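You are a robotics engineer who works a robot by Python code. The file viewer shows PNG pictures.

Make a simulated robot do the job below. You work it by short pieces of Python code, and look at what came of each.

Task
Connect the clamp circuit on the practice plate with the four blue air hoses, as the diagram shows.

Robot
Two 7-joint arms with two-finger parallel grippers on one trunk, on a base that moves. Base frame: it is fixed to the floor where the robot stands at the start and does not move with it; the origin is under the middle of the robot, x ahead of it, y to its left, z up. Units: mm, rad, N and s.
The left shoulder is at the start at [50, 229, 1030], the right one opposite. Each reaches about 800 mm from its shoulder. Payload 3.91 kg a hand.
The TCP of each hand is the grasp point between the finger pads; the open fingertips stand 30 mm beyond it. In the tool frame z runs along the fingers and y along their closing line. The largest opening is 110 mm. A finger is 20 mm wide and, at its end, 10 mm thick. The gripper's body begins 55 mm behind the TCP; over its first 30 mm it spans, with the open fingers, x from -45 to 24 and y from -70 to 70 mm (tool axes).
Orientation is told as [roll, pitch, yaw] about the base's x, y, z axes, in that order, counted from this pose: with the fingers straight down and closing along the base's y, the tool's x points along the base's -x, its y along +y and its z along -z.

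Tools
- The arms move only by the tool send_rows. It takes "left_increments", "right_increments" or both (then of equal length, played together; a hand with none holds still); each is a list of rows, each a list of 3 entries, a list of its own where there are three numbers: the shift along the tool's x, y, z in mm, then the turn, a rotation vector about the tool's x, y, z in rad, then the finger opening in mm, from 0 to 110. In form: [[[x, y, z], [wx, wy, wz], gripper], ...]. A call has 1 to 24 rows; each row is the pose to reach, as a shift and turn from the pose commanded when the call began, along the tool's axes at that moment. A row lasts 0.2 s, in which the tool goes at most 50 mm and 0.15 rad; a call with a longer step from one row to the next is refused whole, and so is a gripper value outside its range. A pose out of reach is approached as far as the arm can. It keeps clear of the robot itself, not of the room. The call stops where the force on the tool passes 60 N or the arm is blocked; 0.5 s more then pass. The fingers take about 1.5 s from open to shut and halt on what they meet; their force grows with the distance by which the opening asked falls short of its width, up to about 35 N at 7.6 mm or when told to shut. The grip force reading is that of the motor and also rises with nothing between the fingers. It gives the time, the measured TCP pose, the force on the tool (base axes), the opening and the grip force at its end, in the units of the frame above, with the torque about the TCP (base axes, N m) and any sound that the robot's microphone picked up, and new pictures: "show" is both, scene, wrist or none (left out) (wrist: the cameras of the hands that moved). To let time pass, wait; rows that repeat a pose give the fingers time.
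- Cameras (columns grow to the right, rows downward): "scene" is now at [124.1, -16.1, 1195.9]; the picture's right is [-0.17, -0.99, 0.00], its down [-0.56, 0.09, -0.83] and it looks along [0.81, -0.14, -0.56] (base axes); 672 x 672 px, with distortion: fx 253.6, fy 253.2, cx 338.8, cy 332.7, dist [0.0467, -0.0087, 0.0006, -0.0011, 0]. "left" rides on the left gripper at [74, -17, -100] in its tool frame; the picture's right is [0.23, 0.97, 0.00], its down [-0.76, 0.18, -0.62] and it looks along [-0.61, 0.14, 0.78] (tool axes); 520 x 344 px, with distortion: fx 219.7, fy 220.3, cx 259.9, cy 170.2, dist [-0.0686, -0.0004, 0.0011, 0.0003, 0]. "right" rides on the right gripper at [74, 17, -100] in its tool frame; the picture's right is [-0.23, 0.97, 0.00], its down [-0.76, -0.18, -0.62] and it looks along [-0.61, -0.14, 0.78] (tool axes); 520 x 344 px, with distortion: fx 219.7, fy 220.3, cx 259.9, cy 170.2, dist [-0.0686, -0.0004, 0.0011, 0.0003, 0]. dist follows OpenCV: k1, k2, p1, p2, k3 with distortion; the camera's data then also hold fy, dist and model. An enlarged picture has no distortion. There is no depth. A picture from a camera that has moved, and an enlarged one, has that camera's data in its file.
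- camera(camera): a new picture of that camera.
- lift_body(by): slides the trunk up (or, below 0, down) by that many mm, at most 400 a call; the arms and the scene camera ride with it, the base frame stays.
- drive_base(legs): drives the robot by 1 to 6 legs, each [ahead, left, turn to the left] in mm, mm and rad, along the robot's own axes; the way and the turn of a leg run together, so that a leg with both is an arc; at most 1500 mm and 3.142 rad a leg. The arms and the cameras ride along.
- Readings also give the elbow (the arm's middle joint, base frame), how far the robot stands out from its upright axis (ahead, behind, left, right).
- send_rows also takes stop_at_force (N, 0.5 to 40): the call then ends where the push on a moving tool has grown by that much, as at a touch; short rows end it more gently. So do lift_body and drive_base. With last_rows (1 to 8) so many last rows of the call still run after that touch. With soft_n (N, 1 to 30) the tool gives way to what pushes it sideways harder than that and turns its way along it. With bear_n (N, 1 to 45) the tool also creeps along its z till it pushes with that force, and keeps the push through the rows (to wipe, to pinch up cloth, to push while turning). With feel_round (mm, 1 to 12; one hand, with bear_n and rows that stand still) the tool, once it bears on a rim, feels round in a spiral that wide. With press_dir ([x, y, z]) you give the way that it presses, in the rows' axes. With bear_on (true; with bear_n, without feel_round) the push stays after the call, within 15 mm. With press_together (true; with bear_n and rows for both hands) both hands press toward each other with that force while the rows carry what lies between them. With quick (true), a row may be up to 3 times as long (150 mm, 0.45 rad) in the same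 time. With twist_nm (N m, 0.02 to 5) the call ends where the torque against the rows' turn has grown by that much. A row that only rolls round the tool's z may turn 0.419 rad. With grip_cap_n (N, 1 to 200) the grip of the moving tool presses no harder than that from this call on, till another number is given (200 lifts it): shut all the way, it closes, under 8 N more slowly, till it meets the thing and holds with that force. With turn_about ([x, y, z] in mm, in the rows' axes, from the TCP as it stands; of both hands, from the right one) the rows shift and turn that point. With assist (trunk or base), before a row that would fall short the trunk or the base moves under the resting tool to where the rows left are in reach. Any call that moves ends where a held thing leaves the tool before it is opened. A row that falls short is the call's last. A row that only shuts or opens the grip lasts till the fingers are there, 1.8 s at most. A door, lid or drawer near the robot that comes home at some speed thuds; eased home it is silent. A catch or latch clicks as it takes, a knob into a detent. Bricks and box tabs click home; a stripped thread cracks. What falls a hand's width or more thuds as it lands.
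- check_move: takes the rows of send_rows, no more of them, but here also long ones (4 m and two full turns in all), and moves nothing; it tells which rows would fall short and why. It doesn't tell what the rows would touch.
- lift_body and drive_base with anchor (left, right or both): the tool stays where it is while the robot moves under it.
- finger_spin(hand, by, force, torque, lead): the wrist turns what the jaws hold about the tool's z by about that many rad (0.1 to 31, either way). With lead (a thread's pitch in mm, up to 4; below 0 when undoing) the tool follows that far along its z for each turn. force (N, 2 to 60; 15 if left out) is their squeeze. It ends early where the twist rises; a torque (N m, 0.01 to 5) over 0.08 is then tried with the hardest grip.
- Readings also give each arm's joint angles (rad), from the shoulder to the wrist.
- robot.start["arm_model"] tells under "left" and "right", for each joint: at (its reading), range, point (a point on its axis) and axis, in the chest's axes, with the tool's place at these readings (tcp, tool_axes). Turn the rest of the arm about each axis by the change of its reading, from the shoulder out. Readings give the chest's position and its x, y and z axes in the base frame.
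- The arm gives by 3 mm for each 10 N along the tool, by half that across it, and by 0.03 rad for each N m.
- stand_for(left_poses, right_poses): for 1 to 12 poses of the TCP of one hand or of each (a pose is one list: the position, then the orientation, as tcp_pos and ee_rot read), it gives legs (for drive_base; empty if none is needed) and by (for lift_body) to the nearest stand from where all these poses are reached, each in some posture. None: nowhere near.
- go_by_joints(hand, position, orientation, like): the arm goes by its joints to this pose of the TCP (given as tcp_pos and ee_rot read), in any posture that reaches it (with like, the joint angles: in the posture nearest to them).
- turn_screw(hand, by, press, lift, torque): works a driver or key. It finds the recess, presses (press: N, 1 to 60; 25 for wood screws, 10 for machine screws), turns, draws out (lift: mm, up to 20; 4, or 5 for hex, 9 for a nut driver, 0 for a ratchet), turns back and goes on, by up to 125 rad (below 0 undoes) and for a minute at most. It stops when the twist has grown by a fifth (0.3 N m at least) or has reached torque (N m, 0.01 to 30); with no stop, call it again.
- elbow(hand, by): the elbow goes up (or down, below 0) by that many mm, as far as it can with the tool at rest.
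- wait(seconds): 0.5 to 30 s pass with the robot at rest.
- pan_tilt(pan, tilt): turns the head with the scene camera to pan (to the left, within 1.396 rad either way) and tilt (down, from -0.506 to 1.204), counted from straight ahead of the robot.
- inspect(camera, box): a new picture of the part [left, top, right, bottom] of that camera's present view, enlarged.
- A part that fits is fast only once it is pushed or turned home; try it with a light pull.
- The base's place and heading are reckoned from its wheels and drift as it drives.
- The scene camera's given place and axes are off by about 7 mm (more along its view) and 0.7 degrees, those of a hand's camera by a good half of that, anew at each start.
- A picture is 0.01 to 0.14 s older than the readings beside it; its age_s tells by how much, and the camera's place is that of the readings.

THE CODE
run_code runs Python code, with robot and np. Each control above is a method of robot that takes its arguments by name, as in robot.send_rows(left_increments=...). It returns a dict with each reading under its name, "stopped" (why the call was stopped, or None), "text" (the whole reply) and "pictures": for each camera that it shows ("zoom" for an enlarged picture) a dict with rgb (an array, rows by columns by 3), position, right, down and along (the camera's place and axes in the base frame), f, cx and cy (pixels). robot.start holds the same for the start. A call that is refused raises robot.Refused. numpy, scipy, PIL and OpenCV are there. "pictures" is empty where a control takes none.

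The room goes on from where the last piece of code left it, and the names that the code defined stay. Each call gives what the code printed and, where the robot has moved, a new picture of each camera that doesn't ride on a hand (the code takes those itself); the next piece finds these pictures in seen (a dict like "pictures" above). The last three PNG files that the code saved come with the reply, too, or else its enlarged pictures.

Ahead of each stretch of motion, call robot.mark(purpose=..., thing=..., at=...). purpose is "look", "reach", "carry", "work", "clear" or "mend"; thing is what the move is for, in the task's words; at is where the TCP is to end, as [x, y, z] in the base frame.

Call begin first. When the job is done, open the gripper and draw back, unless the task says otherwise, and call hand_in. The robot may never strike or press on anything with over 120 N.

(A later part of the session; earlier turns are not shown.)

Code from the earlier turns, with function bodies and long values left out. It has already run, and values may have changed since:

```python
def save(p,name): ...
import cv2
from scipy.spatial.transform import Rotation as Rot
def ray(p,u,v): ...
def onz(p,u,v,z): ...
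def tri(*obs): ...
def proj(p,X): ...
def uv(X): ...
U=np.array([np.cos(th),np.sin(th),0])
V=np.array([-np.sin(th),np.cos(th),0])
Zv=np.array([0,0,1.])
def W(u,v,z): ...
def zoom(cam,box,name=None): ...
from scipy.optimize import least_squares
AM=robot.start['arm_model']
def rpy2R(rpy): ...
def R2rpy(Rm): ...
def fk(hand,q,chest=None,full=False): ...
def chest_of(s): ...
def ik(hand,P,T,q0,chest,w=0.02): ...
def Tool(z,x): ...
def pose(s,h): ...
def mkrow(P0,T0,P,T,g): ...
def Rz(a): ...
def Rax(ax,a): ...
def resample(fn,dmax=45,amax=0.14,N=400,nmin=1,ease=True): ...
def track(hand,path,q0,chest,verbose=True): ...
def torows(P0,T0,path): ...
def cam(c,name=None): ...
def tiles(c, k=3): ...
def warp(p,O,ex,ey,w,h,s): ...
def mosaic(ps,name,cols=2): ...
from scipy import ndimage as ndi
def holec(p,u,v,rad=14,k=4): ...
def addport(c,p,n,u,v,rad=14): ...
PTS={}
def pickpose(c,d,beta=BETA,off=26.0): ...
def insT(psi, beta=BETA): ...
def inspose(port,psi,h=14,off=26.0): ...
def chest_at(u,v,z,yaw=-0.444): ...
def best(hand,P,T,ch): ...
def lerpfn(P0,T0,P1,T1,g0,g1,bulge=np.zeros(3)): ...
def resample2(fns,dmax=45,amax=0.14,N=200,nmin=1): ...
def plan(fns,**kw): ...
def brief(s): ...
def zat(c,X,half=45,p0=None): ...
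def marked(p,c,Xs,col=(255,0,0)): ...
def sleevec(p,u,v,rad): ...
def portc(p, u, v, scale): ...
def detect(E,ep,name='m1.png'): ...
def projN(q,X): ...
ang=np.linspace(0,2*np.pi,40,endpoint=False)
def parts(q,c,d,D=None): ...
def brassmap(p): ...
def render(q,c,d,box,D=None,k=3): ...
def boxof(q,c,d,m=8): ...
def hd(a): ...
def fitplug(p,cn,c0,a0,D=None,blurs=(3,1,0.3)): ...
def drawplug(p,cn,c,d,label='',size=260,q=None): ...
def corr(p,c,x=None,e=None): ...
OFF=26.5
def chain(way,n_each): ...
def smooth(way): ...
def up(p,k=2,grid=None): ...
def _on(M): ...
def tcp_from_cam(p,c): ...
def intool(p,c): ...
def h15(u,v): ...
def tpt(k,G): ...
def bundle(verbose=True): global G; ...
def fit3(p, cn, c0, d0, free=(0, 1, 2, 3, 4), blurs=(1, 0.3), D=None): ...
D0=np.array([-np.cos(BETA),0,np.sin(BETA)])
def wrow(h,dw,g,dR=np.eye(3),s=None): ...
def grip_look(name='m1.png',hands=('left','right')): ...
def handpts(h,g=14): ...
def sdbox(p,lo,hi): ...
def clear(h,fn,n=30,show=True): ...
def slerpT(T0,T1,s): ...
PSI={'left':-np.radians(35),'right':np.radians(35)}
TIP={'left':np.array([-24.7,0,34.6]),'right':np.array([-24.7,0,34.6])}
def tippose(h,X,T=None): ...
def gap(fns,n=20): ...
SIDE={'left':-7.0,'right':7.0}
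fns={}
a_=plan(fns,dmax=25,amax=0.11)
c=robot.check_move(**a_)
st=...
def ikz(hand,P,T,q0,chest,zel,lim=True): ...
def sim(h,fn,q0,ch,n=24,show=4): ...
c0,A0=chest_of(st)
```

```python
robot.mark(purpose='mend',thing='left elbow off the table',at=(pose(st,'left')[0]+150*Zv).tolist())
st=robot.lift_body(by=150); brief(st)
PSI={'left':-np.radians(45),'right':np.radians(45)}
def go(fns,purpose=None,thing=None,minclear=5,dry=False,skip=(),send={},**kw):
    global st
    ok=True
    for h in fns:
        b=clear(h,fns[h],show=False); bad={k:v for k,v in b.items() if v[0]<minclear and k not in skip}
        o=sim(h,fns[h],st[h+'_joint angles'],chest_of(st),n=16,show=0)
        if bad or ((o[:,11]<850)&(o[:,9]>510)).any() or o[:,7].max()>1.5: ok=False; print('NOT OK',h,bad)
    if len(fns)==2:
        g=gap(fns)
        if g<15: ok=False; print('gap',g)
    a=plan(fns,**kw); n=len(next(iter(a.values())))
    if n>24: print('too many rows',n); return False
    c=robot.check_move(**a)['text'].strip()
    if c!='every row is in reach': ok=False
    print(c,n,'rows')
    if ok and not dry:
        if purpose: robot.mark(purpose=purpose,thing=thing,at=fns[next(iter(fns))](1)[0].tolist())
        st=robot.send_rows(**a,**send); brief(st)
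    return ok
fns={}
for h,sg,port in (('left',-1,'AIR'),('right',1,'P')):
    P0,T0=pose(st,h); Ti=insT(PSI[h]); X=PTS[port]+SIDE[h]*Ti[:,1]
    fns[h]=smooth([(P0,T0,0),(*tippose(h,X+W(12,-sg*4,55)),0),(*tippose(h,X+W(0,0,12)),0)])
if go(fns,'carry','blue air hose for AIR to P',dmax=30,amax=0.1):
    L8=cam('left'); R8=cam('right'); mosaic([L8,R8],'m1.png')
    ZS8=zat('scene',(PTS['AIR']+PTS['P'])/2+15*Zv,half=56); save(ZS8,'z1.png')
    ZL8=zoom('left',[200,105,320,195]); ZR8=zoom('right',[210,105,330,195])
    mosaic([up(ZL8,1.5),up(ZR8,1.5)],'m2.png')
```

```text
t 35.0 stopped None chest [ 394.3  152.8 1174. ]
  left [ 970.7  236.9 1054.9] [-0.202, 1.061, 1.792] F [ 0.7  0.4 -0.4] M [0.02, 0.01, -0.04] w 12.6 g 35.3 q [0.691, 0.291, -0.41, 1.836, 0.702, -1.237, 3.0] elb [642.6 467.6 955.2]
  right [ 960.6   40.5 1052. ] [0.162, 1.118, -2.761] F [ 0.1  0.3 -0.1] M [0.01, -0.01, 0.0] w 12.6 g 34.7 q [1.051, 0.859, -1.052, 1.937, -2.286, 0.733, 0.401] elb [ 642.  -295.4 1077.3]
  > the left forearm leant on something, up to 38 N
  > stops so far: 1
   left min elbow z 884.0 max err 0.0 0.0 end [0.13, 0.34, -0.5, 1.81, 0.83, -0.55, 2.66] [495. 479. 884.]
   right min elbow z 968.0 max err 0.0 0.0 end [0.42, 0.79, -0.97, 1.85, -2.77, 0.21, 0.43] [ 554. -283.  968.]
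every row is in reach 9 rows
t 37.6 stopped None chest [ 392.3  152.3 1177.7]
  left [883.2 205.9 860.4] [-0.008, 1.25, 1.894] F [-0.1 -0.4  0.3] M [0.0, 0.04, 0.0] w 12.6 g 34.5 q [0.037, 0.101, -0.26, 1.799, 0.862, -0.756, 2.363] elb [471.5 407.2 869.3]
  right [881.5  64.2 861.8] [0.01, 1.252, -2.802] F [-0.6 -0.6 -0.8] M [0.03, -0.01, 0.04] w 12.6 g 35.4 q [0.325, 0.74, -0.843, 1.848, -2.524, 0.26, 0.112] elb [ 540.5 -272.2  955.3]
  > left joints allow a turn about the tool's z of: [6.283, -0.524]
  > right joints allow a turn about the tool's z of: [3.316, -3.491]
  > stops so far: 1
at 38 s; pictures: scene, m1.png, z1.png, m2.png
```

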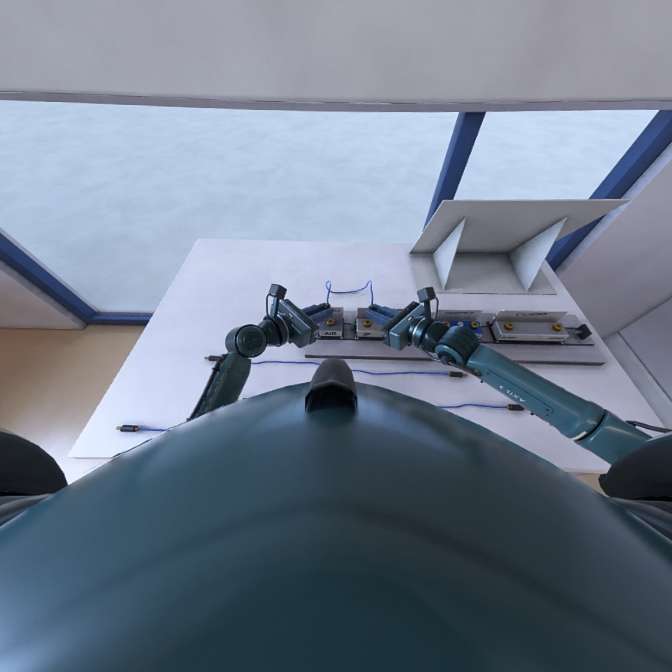

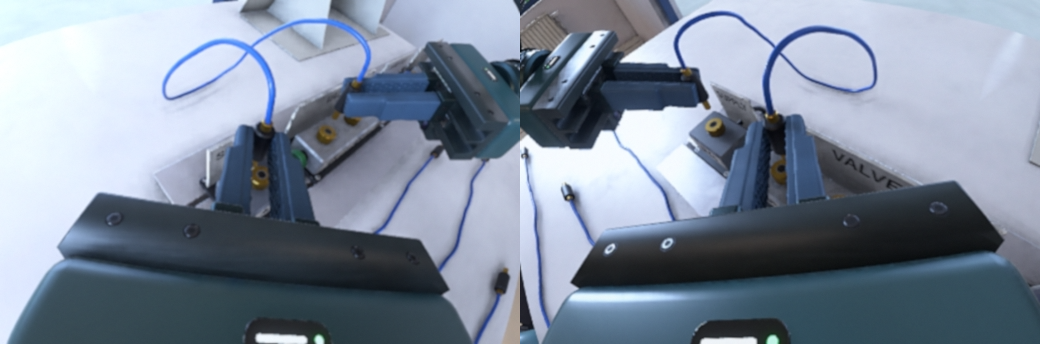

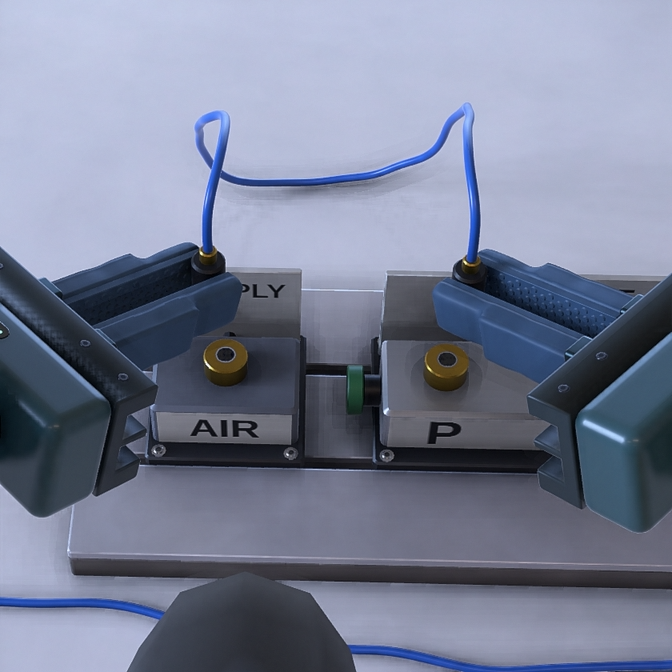

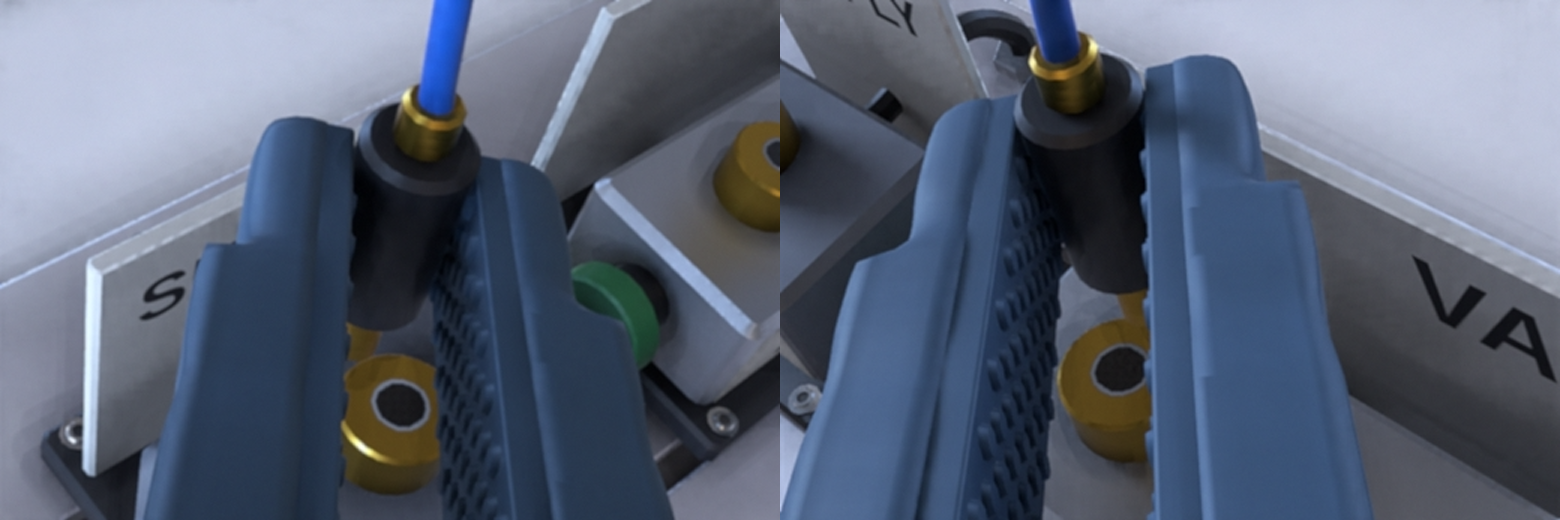

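```python
OTHER={'left':'right','right':'left'}
def tcp_est(h,p=None):
    P,T=pose(st,h)
    if p is None: return P,T
    P2,T2=tcp_from_cam(p,h); return (P+P2)/2,slerpT(T,T2,0.5)
CEN={'left':np.array([0,0,OFF]),'right':np.array([0,0,OFF])}
def overlay(p,q,c,d,X,label,size=520,span=70):
    mid=c+20*d; u,v=proj(q,mid); sc=q['f']/((mid-q['position'])@q['along']); k=size/(span*sc)
    A=np.array([[k,0,size/2-k*u],[0,k,size/2-k*v]]); im=cv2.warpAffine(p['rgb'],A,(size,size),flags=cv2.INTER_CUBIC)
    for n,h in parts(q,c,d):
        if n!='hose': cv2.polylines(im,[np.round((h*k+A[:,2])*16).astype(np.int32)],True,(0,255,0),1,cv2.LINE_AA,4)
    if X is not None:
        for r in (4.1,9.3):
            h=projN(q,X+r*(np.outer(np.cos(ang),U)+np.outer(np.sin(ang),V))); cv2.polylines(im,[np.round((h*k+A[:,2])*16).astype(np.int32)],True,(255,0,0),1,cv2.LINE_AA,4)
    cv2.putText(im,label,(3,14),0,0.5,(255,0,0),1); return {'rgb':im}
own={'left':ZL8,'right':ZR8}; side={}; cr=[]
for h,port in (('left','AIR'),('right','P')):
    P,T=tcp_from_cam(own[h],h); c=P+T@CEN[h]; d=T@D0; o=OTHER[h]
    side[h]=zat(o,c+20*d,half=50)
    cr+=[overlay(own[h],corr(own[h],h),c,d,PTS[port],h+' own'),overlay(side[h],corr(side[h],o),c,d,PTS[port],h+' side'),overlay(ZS8,corr(ZS8,'scene'),c,d,PTS[port],h+' scene')]
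mosaic(cr,'m1.png',3)
```

```text
at 38 s; pictures: m1.png
```

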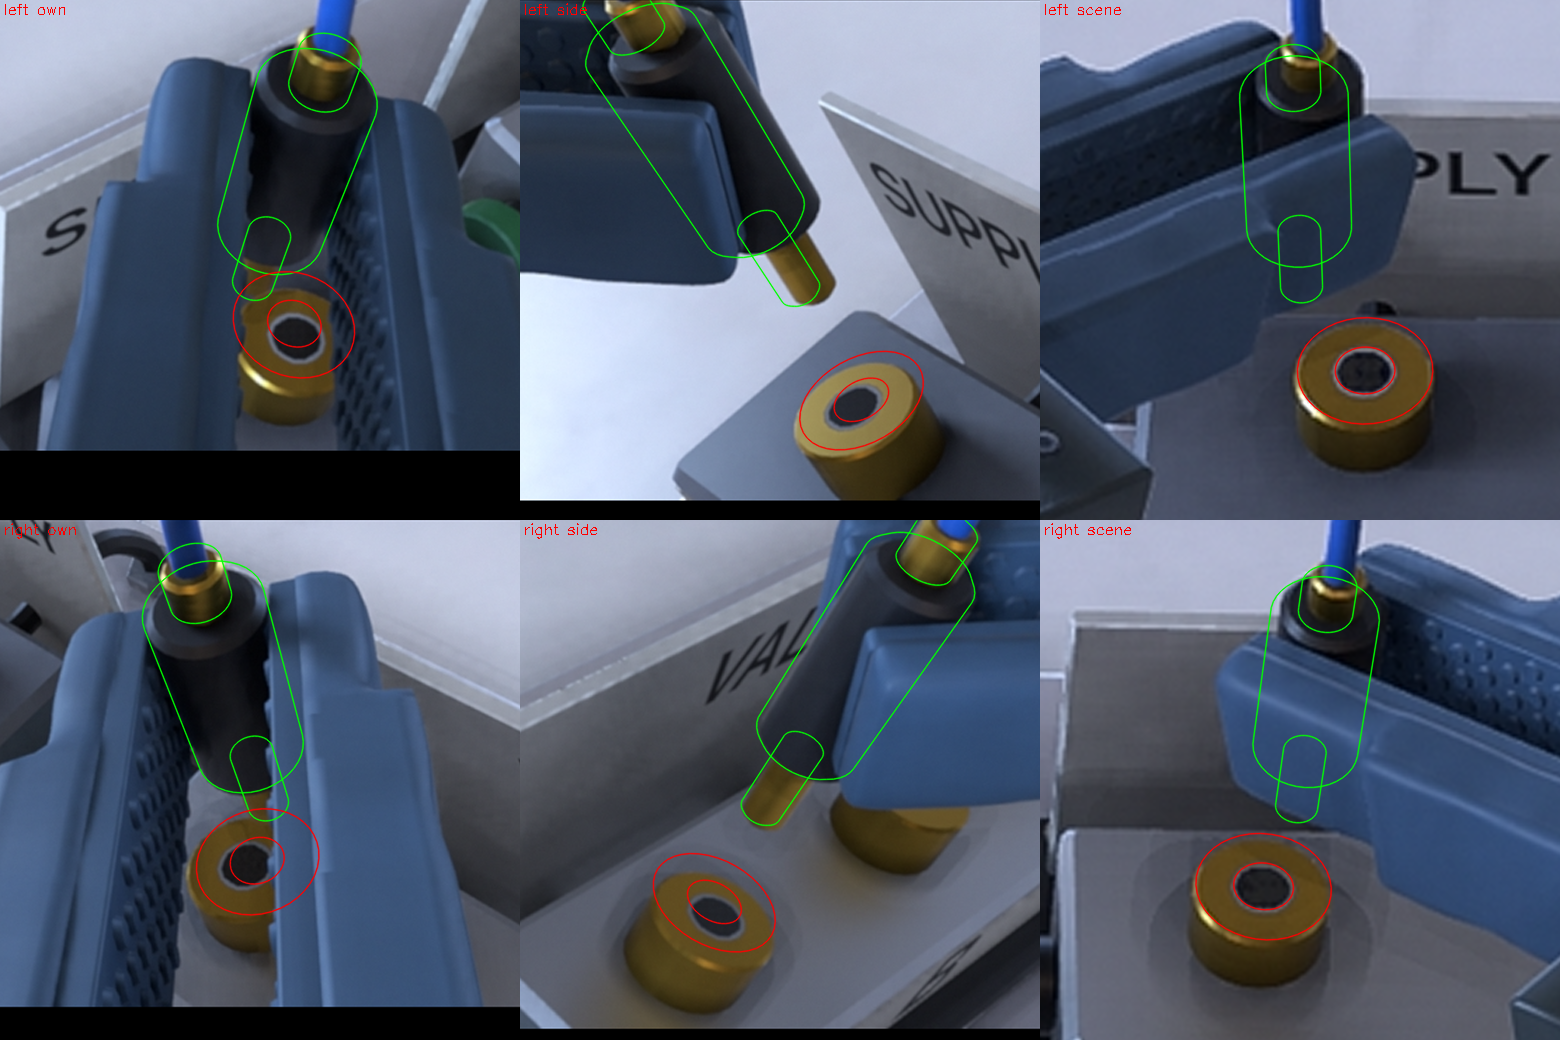

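```python
def darkhole(p,u,v,sc):
    im=p['rgb'].astype(np.float32); H,Wd=im.shape[:2]; rad=int(9*sc)
    x0,x1,y0,y1=max(0,int(u-rad)),min(Wd,int(u+rad)),max(0,int(v-rad)),min(H,int(v+rad)); k=4
    c=cv2.resize(cv2.GaussianBlur(im[y0:y1,x0:x1],(0,0),0.7),None,fx=k,fy=k,interpolation=cv2.INTER_CUBIC)
    g=c.mean(2); y=(c[...,0]-c[...,2])/(c.sum(2)/1.5+20); best=None
    for thr in (60,70,80,95,50):
        m=ndi.binary_opening((g<thr)&(np.abs(y)<0.15),iterations=max(1,int(0.4*sc*k))); lab,n=ndi.label(m)
        for i in range(1,n+1):
            mm=lab==i; A=mm.sum()/(sc*k)**2
            if not 10<A<50 or mm[0].any() or mm[-1].any() or mm[:,0].any() or mm[:,-1].any(): continue
            cnt=cv2.findContours(mm.astype(np.uint8),cv2.RETR_EXTERNAL,cv2.CHAIN_APPROX_NONE)[0][0]; (cx,cy),(a,b),_=cv2.fitEllipse(cnt)
            fill=abs(cv2.contourArea(cnt)/(np.pi*a*b/4)-1); uu,vv=(cx+.5)/k-.5+x0,(cy+.5)/k-.5+y0
            score=fill*50+abs(max(a,b)/k/sc-6.8)+np.hypot(uu-u,vv-v)/sc*0.2
            if best is None or score<best[0]: best=(score,uu,vv,max(a,b)/k/sc)
    return best
def polymask(shape,pts,dil=0):
    M=np.zeros(shape,np.uint8); cv2.fillConvexPoly(M,np.round(cv2.convexHull(pts.astype(np.float32))[:,0]).astype(np.int32),1)
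    return cv2.dilate(M,np.ones((2*dil+1,2*dil+1),np.uint8))>0 if dil else M>0
def toolq(q,P,T):
    r=dict(q); r['position']=T.T@(q['position']-P)
    for k in ('right','down','along'): r[k]=T.T@q[k]
    return r
def fit_held(views,c0,d0,ports=(),blurs=(1.5,.6,.3),prior=None):
    # views: cameras in the tool frame; unknowns x, z, pitch, (y small)
    prep=[]
    for q in views:
        Bm=brassmap(q); box,sc=boxof(q,c0,d0,m=7); x0,y0,x1,y1=box; w=np.ones(Bm.shape,np.float32); sy=np.sign(q['position'][1])
        fb=np.array([(x,sy*y,z) for x in (-10,10) for y in (6.2,17) for z in (-40,30)],float)
        w[polymask(Bm.shape,projN(q,fb),max(1,int(.4*sc)))]=0
        for X,up_ in ports:
            e1=np.cross(up_,[0,1,0]); e1/=np.linalg.norm(e1); e2=np.cross(up_,e1); ci=9.3*(np.outer(np.cos(ang),e1)+np.outer(np.sin(ang),e2))
            w[polymask(Bm.shape,projN(q,np.vstack([X+ci,X+ci-11*up_])),max(1,int(.5*sc)))]=0
        prep.append((q,Bm[y0:y1,x0:x1],w[y0:y1,x0:x1],box,sc))
    ex=np.cross([0,1.,0],d0)
    def ps(x):
        d=d0+x[2]*ex/20; return c0+np.array([x[0],x[3],x[1]]),d/np.linalg.norm(d)
    x=np.zeros(4)
    for b in blurs:
        def f(x):
            r=[cv2.GaussianBlur((render(q,*ps(x),box)-B)*w,(0,0),max(.7,b*sc)).ravel()/sc for q,B,w,box,sc in prep]
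            return np.r_[np.concatenate(r),x*(np.array([.02,.02,.05,.5]) if prior is None else prior)]
        def jac(x):
            h=max(0.15,b*0.3); return np.array([(f(x+h*e)-f(x-h*e))/(2*h) for e in np.eye(4)]).T
        x=least_squares(f,x,jac,max_nfev=12).x
    return ps(x)
DIR={'left':D0.copy(),'right':D0.copy()}
def measure(h,port,po,ps=None,sc_name=None,zport=None):
    P,T=tcp_est(h,po); up_=T.T@Zv
    qo=corr(intool(po,h),h); X0=T.T@(PTS[port]-P)
    u,v=proj(qo,X0); b=darkhole(po,u,v,qo['f']/((X0-qo['position'])@qo['along']))
    if b is None: print('port not found in own view'); X=X0; o=None
    else:
        o,d=ray(qo,b[1],b[2]); X=o+d*((X0-o)@up_)/(d@up_)
    views=[qo]
    if ps is not None:
        qs=toolq(corr(ps,sc_name),P,T); u,v=proj(qs,X); b2=darkhole(ps,u,v,qs['f']/((X-qs['position'])@qs['along']))
        if b2 is not None:
            o2,d2=ray(qs,b2[1],b2[2]); M2=np.eye(3)-np.outer(d2,d2)
            if o is not None:
                # depth along own ray: side ray (1 mm) and known height (0.8 mm)
                A=np.r_[M2@d/1.0,(d@up_)/0.8]; r=np.r_[M2@(o2-X)/1.0,0]; X=X+d*(A@r)/(A@A)
            shift=M2@(X-o2); qs['position']=qs['position']+shift; print('  side shift',shift.round(1))
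        else: print('port not found in side view')
        views.append(qs)
    c,dd=fit_held(views,CEN[h],DIR[h],[(X,up_)],prior=None if ps is not None else np.array([.02,.3,1,.5]))
    tip=c+26*dd; off=T@(X-tip); tilt=T@dd
    with np.printoptions(precision=2): print(h,port,'centre',c,'pitch',np.degrees(np.arcsin(dd[2])).round(1),'port-tip',uv(off),'axis',uv(tilt*57.3),'port world',uv(P+T@X))
    CEN[h]=c; DIR[h]=dd; TIP[h]=tip; cr=[]
    for q in views:
        qw=dict(q); qw['position']=P+T@q['position']
        for k in ('right','down','along'): qw[k]=T@q[k]
        cr.append(overlay(q,qw,P+T@c,T@dd,P+T@X,h+' '+port,size=480))
    return off,tilt,cr
M={}; cr=[]
for h,port in (('left','AIR'),('right','P')):
    M[h]=measure(h,port,own[h],side[h],OTHER[h]); cr+=M[h][2]
mosaic(cr,'m1.png',2)
```

```text
side shift [ 0.1 -0.1 -0.3]
left AIR centre [ 0.3  -0.18 27.85] pitch 17.1 port-tip [ -6.57  -6.68 -13.07] axis [ -0.84   1.07 -57.28] port world [894.62 181.69 812.76]
  side shift [0.6 0.7 0.1]
right P centre [-0.33  0.13 26.47] pitch 17.8 port-tip [ -4.17   4.84 -13.97] axis [ -0.25  -0.48 -57.3 ] port world [894.72  86.87 812.71]
at 38 s; pictures: m1.png
```

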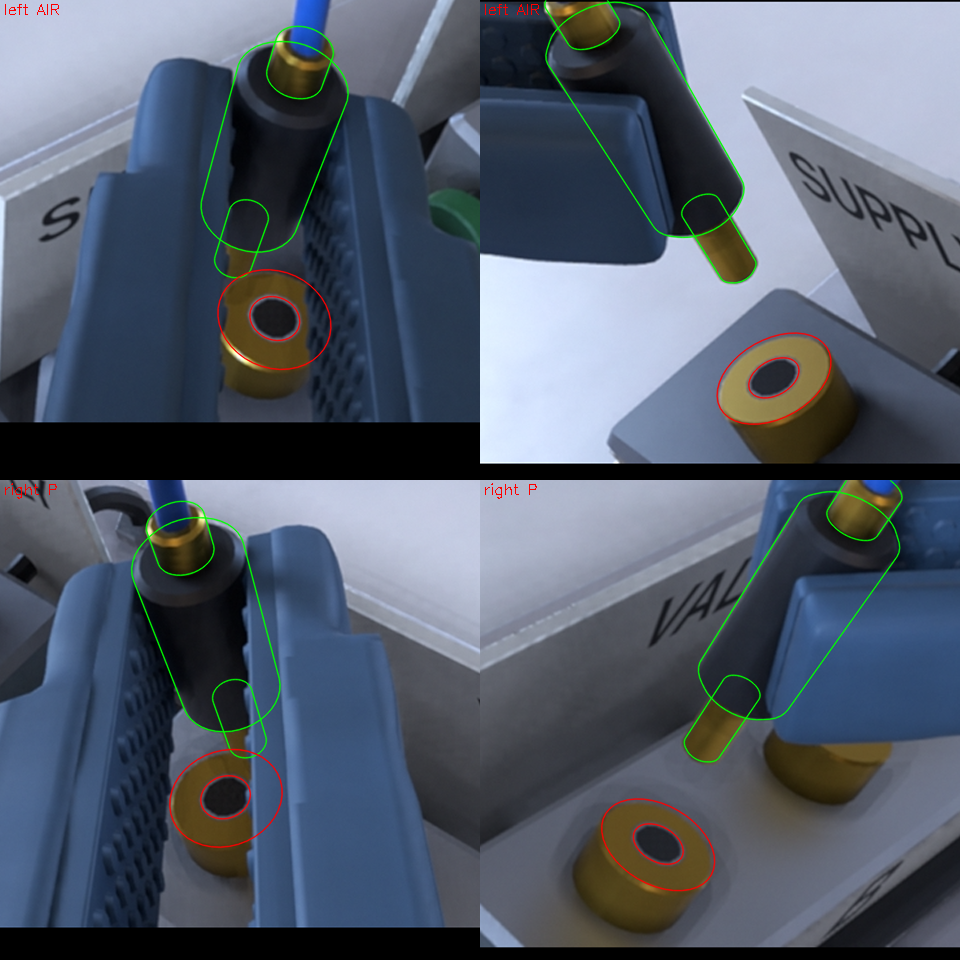

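```python
def align_rows(h,off,tilt,above=3.0,n=2):
    P,T=pose(st,h); w=np.cross(tilt,-Zv); tip=P+T@TIP[h]; rows=[]
    for s in np.arange(1,n+1)/n:
        s=s if n==1 or s==1 else 0.65
        T1=Rot.from_rotvec(w*s).as_matrix()@T; X=tip+(off+above*Zv)*s
        rows.append(mkrow(P,T,X-T1@TIP[h],T1,0))
    return rows
robot.mark(purpose='carry',thing='hose plugs over AIR and P',at=(pose(st,'left')[0]+M['left'][0]+3*Zv).tolist())
st=robot.send_rows(**{h+'_increments':align_rows(h,*M[h][:2]) for h in M}); brief(st)
def ownzoom(h): return zoom(h,[200,105,320,195] if h=='left' else [210,105,330,195])
def look(pairs,sidecam=None,name='m1.png'):
    cr=[]; out={}
    for h,port in pairs:
        po=ownzoom(h); P,T=pose(st,h); o=sidecam or OTHER[h]
        ps=zat(o,P+T@(CEN[h]+20*DIR[h]),half=56 if o=='scene' else 50) if o!='none' else None
        out[h]=measure(h,port,po,ps,o); cr+=out[h][2]
    mosaic(cr,name,2); return out
M=look((('left','AIR'),('right','P')))
```

```text
t 39.1 stopped None chest [ 392.2  152.2 1177.5]
  left [876.9 201.1 849.8] [-0.003, 1.275, 1.898] F [-0.3 -0.3 -0.1] M [0.03, 0.03, -0.04] w 12.6 g 34.8 q [0.007, 0.103, -0.274, 1.78, 0.911, -0.696, 2.302] elb [462.2 412.5 868.5]
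  right [876.   68.2 850. ] [-0.012, 1.256, -2.82] F [ 0.1  0.3 -0.5] M [0.0, -0.01, -0.02] w 12.6 g 34.4 q [0.279, 0.705, -0.812, 1.829, -2.485, 0.248, 0.03] elb [ 530.3 -261.9  945.4]
  > left joints allow a turn about the tool's z of: [6.283, -0.524]
  > right joints allow a turn about the tool's z of: [3.316, -3.491]
  > stops so far: 1
  side shift [-0.6  1.  -1.8]
left AIR centre [-0.15  0.12 26.66] pitch 15.9 port-tip [-0.82 -2.8  -2.82] axis [ -0.73   0.83 -57.29] port world [893.28 182.01 812.26]
port not found in own view
  side shift [-3.1 -3.2 -1.9]
right P centre [-1.14 -0.27 30.19] pitch 21.9 port-tip [-1.3  -3.51 -0.92] axis [  2.57   2.93 -57.17] port world [895.81  85.99 812.99]
at 39 s; pictures: scene, m1.png
```

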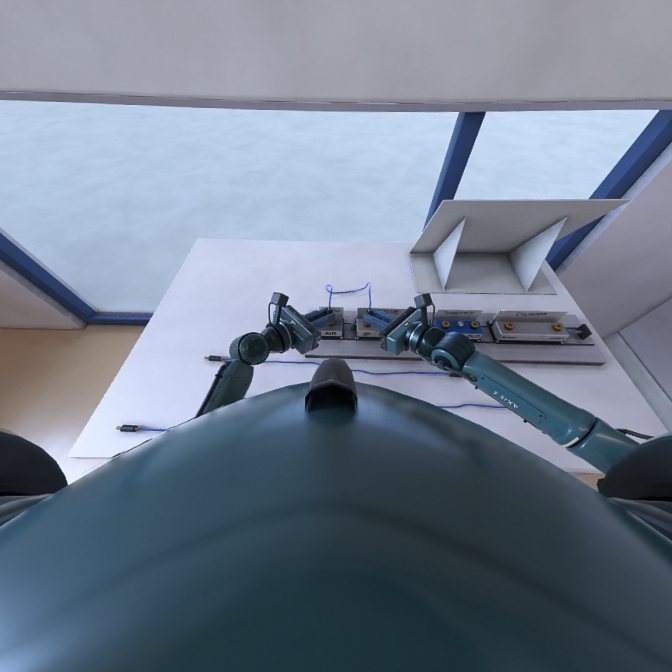

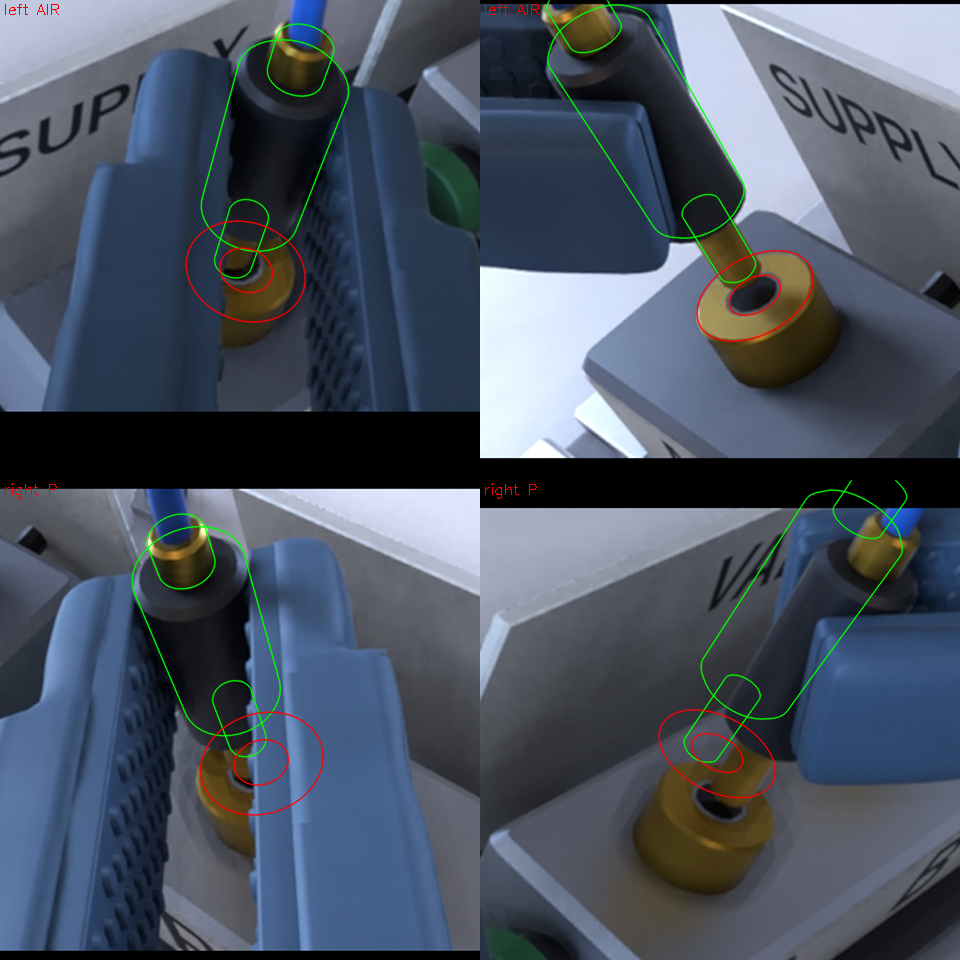

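```python
def setseat(h,c,pitch):
    CEN[h]=np.array(c,float); a=np.radians(pitch); DIR[h]=np.array([-np.cos(a),0,np.sin(a)]); TIP[h]=CEN[h]+26*DIR[h]
setseat('left',[0.3,-0.1,27.85],17.1); setseat('right',[-0.33,0.1,26.47],17.8)
def closeup(q,X,size=640,span=32,rings=(),plug=None,label=''):
    u,v=proj(q,X); sc=q['f']/((X-q['position'])@q['along']); k=size/(span*sc)
    A=np.array([[k,0,size/2-k*u],[0,k,size/2-k*v]]); im=cv2.warpAffine(q['rgb'],A,(size,size),flags=cv2.INTER_CUBIC)
    im=(255*(im/255.)**0.7).astype(np.uint8)
    def pl(h,col): cv2.polylines(im,[np.round((h*k+A[:,2])*16).astype(np.int32)],True,col,1,cv2.LINE_AA,4)
    for Xr,up_ in rings:
        e1=np.cross(up_,[0,1,0]); e1/=np.linalg.norm(e1); e2=np.cross(up_,e1)
        for r in (4.0,9.0): pl(projN(q,Xr+r*(np.outer(np.cos(ang),e1)+np.outer(np.sin(ang),e2))),(255,0,0))
    if plug is not None:
        for n,h in parts(q,*plug):
            if n!='hose': pl(h,(0,255,0))
    cv2.putText(im,label,(3,14),0,0.5,(255,0,0),1); return {'rgb':im}
def views(h,sidecam=None):
    po=ownzoom(h); P,T=tcp_est(h,po); o=sidecam or OTHER[h]
    ps=zat(o,P+T@(CEN[h]+15*DIR[h]),half=56 if o=='scene' else 55)
    return corr(intool(po,h),h),toolq(corr(ps,o),P,T),P,T
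VW={h:views(h) for h in ('left','right')}; cr=[]
for h in VW:
    qo,qs,P,T=VW[h]; up_=T.T@Zv; X=TIP[h]-3*up_
    cr+=[closeup(q,TIP[h],rings=[(X,up_)],plug=(CEN[h],DIR[h]),label=h) for q in (qo,qs)]
mosaic(cr,'m1.png',2)
```

```text
at 39 s; pictures: m1.png
```

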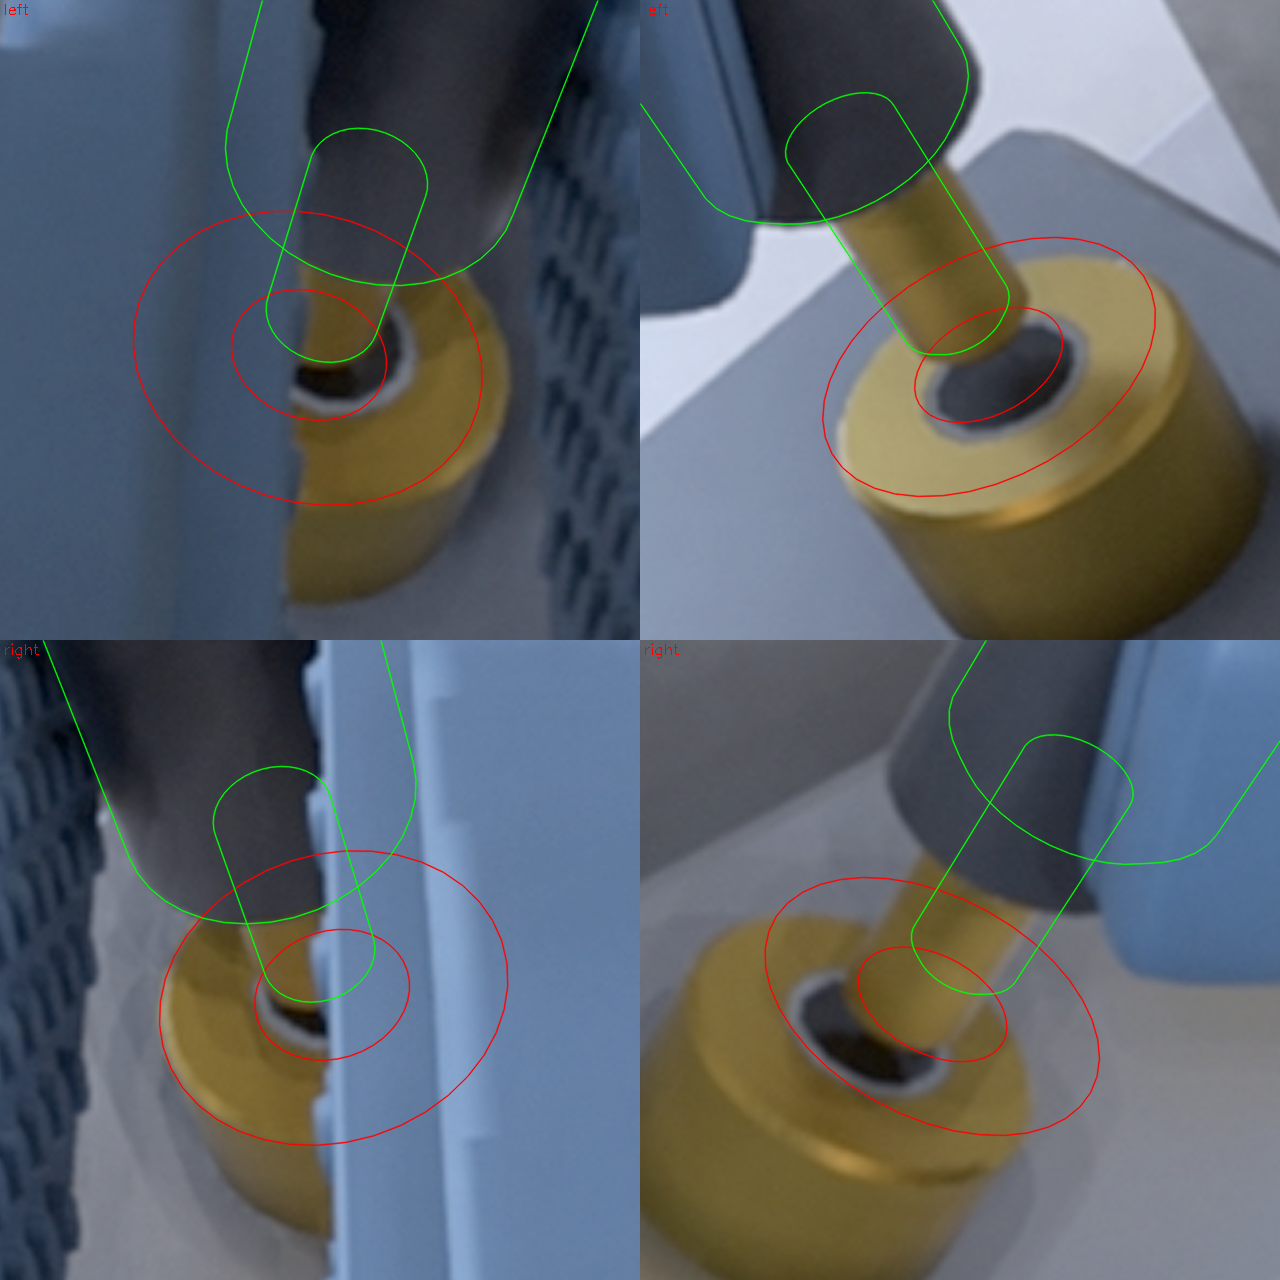

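```python
robot.mark(purpose='work',thing='press hose plug into port P',at=(pose(st,'right')[0]-14.5*Zv).tolist())
Tl_=pose(st,'left')[1]; Tr_=pose(st,'right')[1]
fw=Tr_[:,2]*[1,1,0]; fw/=np.linalg.norm(fw)
dz=[2,4,6,8,10,12,14,15.5]
z0=st['right_tcp_pos'][2]
st=robot.send_rows(right_increments=[wrow('right',-d*Zv+0.3*fw,0) for d in dz],left_increments=[wrow('left',1.35*Tl_[:,1],0) for d in dz],stop_at_force=18); brief(st)
print('sank',z0-st['right_tcp_pos'][2])
def show2(hs,above,name='m1.png',sidecam=None,span=32):
    cr=[]
    for h,a in zip(hs,above):
        qo,qs,P,T=views(h,sidecam); up_=T.T@Zv; X=TIP[h]-a*up_
        cr+=[closeup(q,X+3*up_,size=560,span=span,rings=[(X,up_)],plug=(CEN[h],DIR[h]),label=h) for q in (qo,qs)]
    mosaic(cr,name,2)
show2(('left','right'),(3,-12),span=40)
```

```text
t 41.5 stopped None chest [ 392.3  152.6 1176.7]
  left [874.6 199.  849.4] [-0.005, 1.273, 1.894] F [-0.   0.1  0.2] M [-0.02, -0.02, -0.03] w 12.6 g 35.1 q [0.002, 0.099, -0.278, 1.782, 0.908, -0.693, 2.302] elb [461.4 411.3 869.6]
  right [877.5  67.7 838.8] [-0.001, 1.274, -2.818] F [-3.4 -3.8  9.2] M [-0.01, -0.14, -0.07] w 12.6 g 35.4 q [0.271, 0.693, -0.826, 1.789, -2.485, 0.194, 0.01] elb [ 527.8 -261.5  942.7]
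  > left joints allow a turn about the tool's z of: [6.283, -0.524]
  > right joints allow a turn about the tool's z of: [3.316, -3.491]
  > stops so far: 1
sank 11.200000000000045
at 42 s; pictures: scene, m1.png
```

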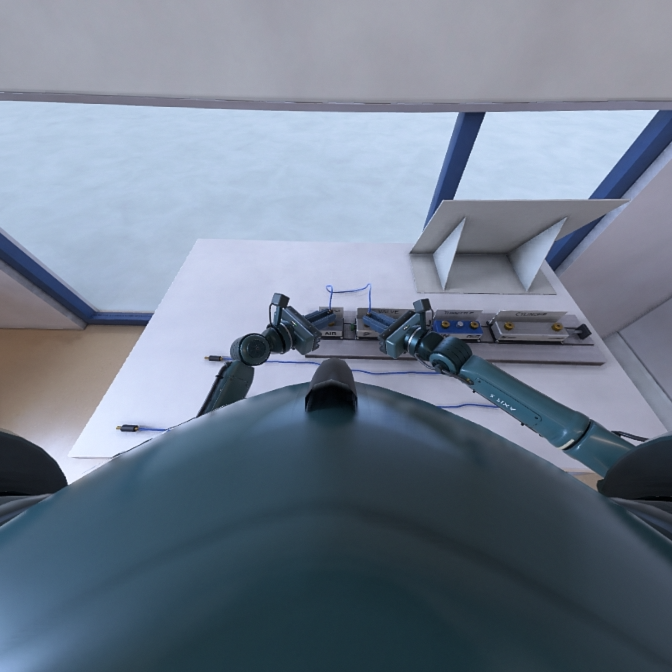

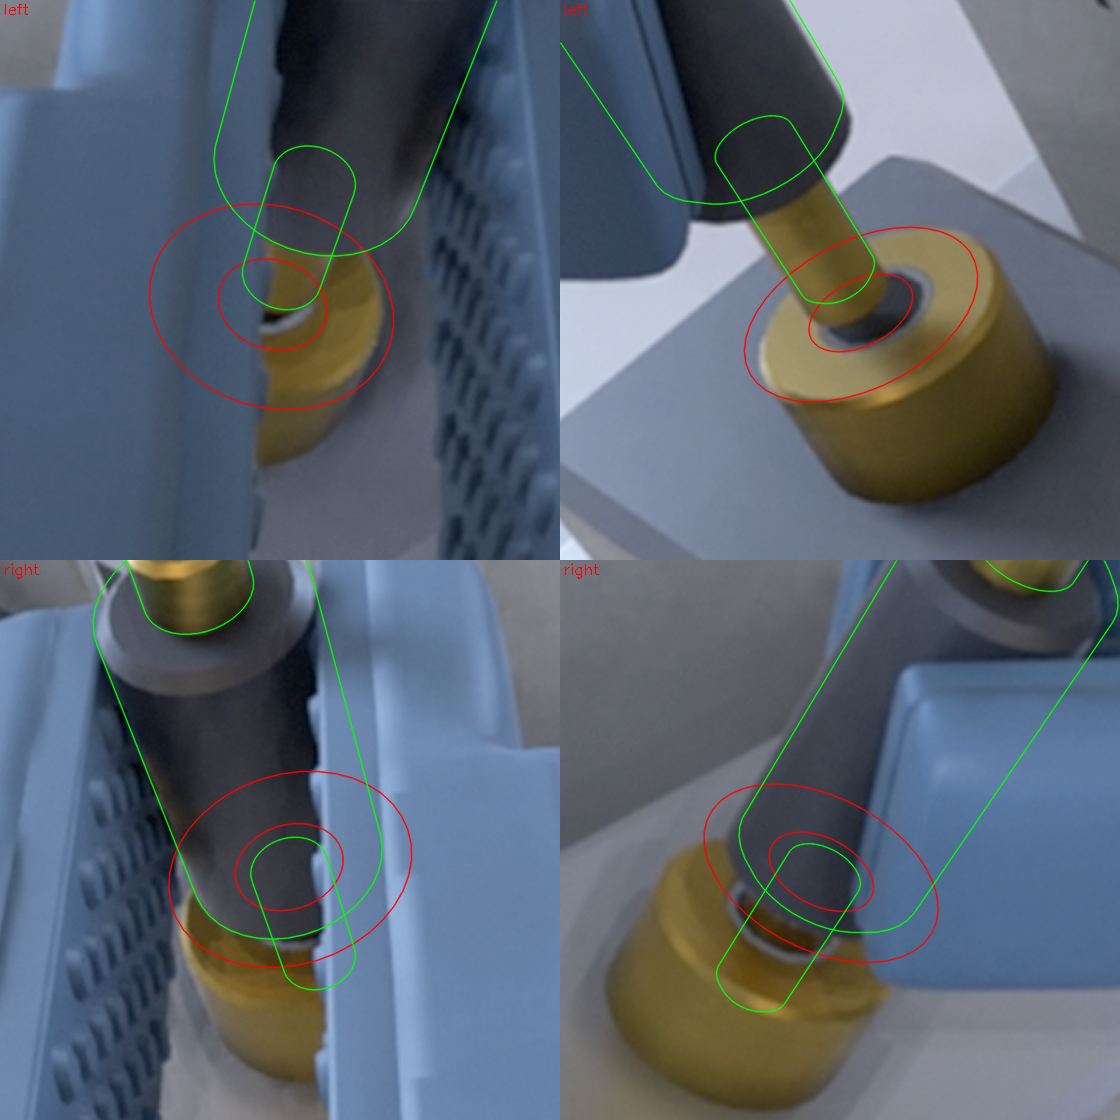

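```python
st=robot.send_rows(right_increments=[wrow('right',-d*Zv-0.5*fw,0) for d in (1.5,3,4.5,6,7.5,9)],stop_at_force=14); brief(st)
print('sank',z0-st['right_tcp_pos'][2])
show2(('right',),(-12,),span=40)
```

```text
t 43.0 stopped None chest [ 390.5  154.4 1176.1]
  left [875.5 200.  848.6] [-0.006, 1.278, 1.894] F [-0.3  0.5 -0.6] M [0.02, 0.0, 0.03] w 12.6 g 34.5 q [0.005, 0.099, -0.276, 1.78, 0.908, -0.695, 2.302] elb [459.9 409.7 864.7]
  right [877.1  67.6 833.9] [-0.006, 1.284, -2.818] F [-2.9 -3.  15.5] M [0.11, -0.14, 0.01] w 12.6 g 34.7 q [0.276, 0.693, -0.845, 1.766, -2.473, 0.157, 0.0] elb [ 529.4 -262.7  943.4]
  > right joints allow a turn about the tool's z of: [3.665, -3.316]
  > heard: snap
  > stops so far: 1
sank 16.100000000000023
at 43 s; pictures: scene, m1.png
```

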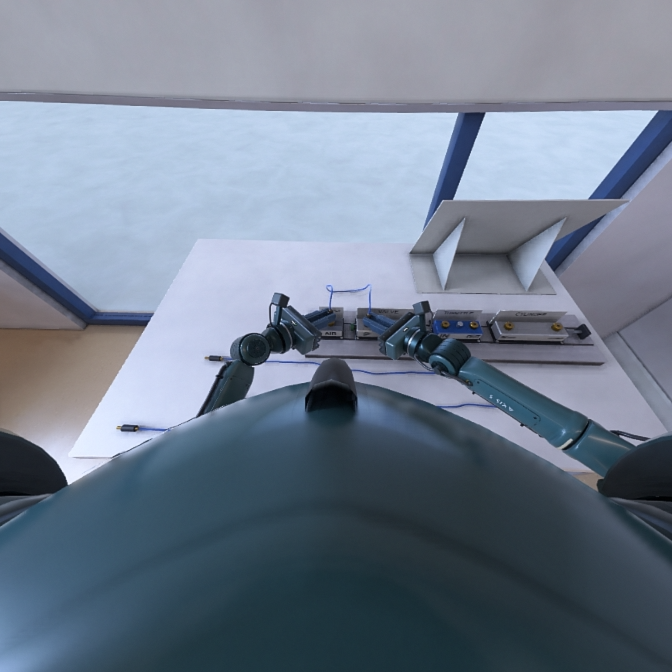

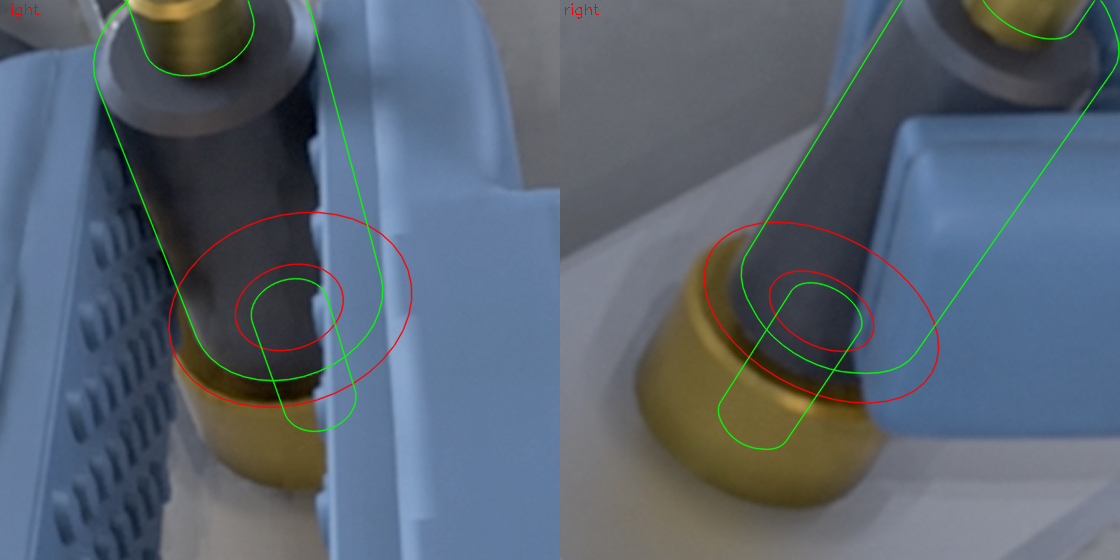

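```python
def fwd(h):
    f=pose(st,h)[1][:,2]*[1,1,0]; return f/np.linalg.norm(f)
robot.mark(purpose='work',thing='press hose plug into port AIR',at=(pose(st,'left')[0]-14*Zv).tolist())
z0=st['left_tcp_pos'][2]; fl=fwd('left')
st=robot.send_rows(left_increments=[wrow('left',-d*Zv+f*fl,0) for d,f in ((1.5,.5),(4,.5),(7,.3),(10,0),(13,-.3),(16,-.6),(18.5,-.8),(21,-1),(23,-1))],stop_at_force=22); brief(st)
print('sank',z0-st['left_tcp_pos'][2])
show2(('left',),(-12,),span=40)
```

```text
t 45.3 stopped None chest [ 390.4  154.6 1176. ]
  left [875.8 200.3 833.6] [-0.022, 1.3, 1.889] F [ 3.5  2.3 10.7] M [-0.26, -0.22, 0.13] w 12.6 g 34.8 q [-0.003, 0.108, -0.29, 1.724, 0.988, -0.621, 2.213] elb [456.5 410.  865.7]
  right [877.1  67.6 833.9] [0.0, 1.283, -2.815] F [-2.6 -2.7 15.6] M [0.06, -0.17, 0.05] w 12.6 g 35.0 q [0.276, 0.693, -0.845, 1.766, -2.473, 0.157, -0.002] elb [ 529.4 -262.7  943.4]
  > left joints allow a turn about the tool's z of: [6.283, -0.524]
  > heard: snap
  > stops so far: 1
sank 15.0
at 45 s; pictures: scene, m1.png
```

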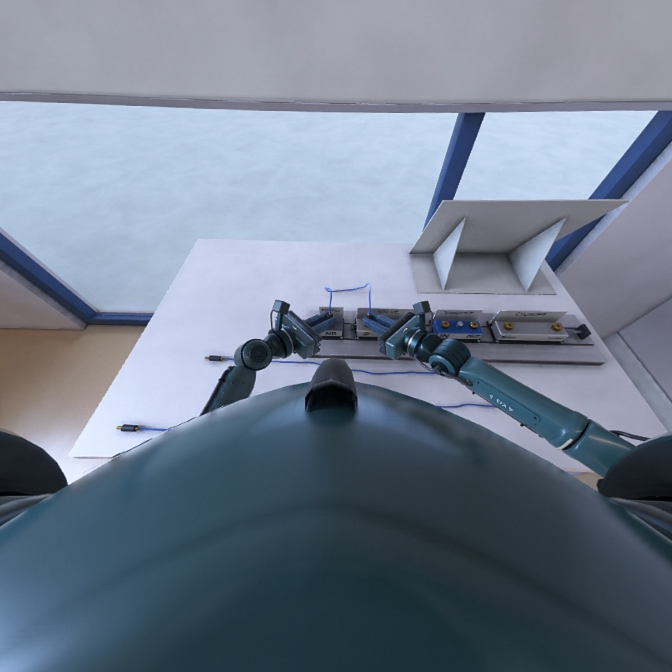

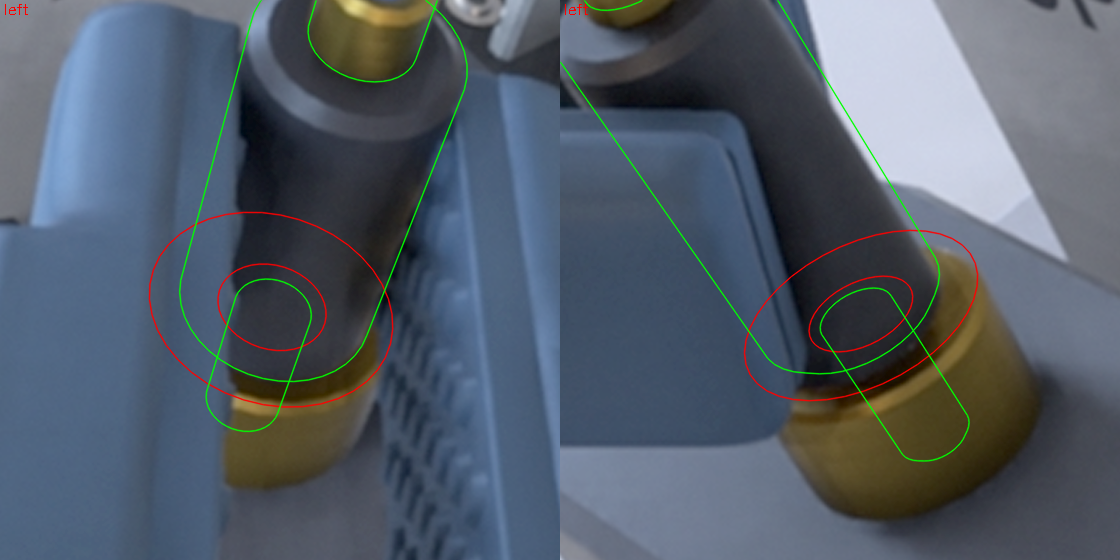

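```python
robot.mark(purpose='work',thing='light pull on the plugs in AIR and P',at=(pose(st,'left')[0]+1*Zv).tolist())
st=robot.send_rows(left_increments=[wrow('left',d*Zv+1*fl,0) for d in (5,9,12)],right_increments=[wrow('right',d*Zv,0) for d in (5,9.5,12.5)]); brief(st)
show2(('left','right'),(-12,-12),span=40)
```

```text
t 46.6 stopped None chest [ 394.6  152.5 1177. ]
  left [876.3 198.6 833.6] [0.002, 1.268, 1.907] F [ 3.2  0.3 -5.3] M [0.15, -0.09, 0.07] w 12.6 g 34.9 q [0.0, 0.099, -0.281, 1.744, 0.93, -0.667, 2.265] elb [460.1 406.4 867.1]
  right [876.7  67.9 835.6] [-0.017, 1.257, -2.83] F [ 0.5  0.9 -4.1] M [-0.04, 0.08, 0.02] w 12.6 g 34.8 q [0.274, 0.691, -0.829, 1.785, -2.475, 0.208, 0.003] elb [ 531.  -257.6  939. ]
  > left joints allow a turn about the tool's z of: [6.283, -0.524]
  > right joints allow a turn about the tool's z of: [3.316, -3.491]
  > stops so far: 1
at 47 s; pictures: scene, m1.png
```

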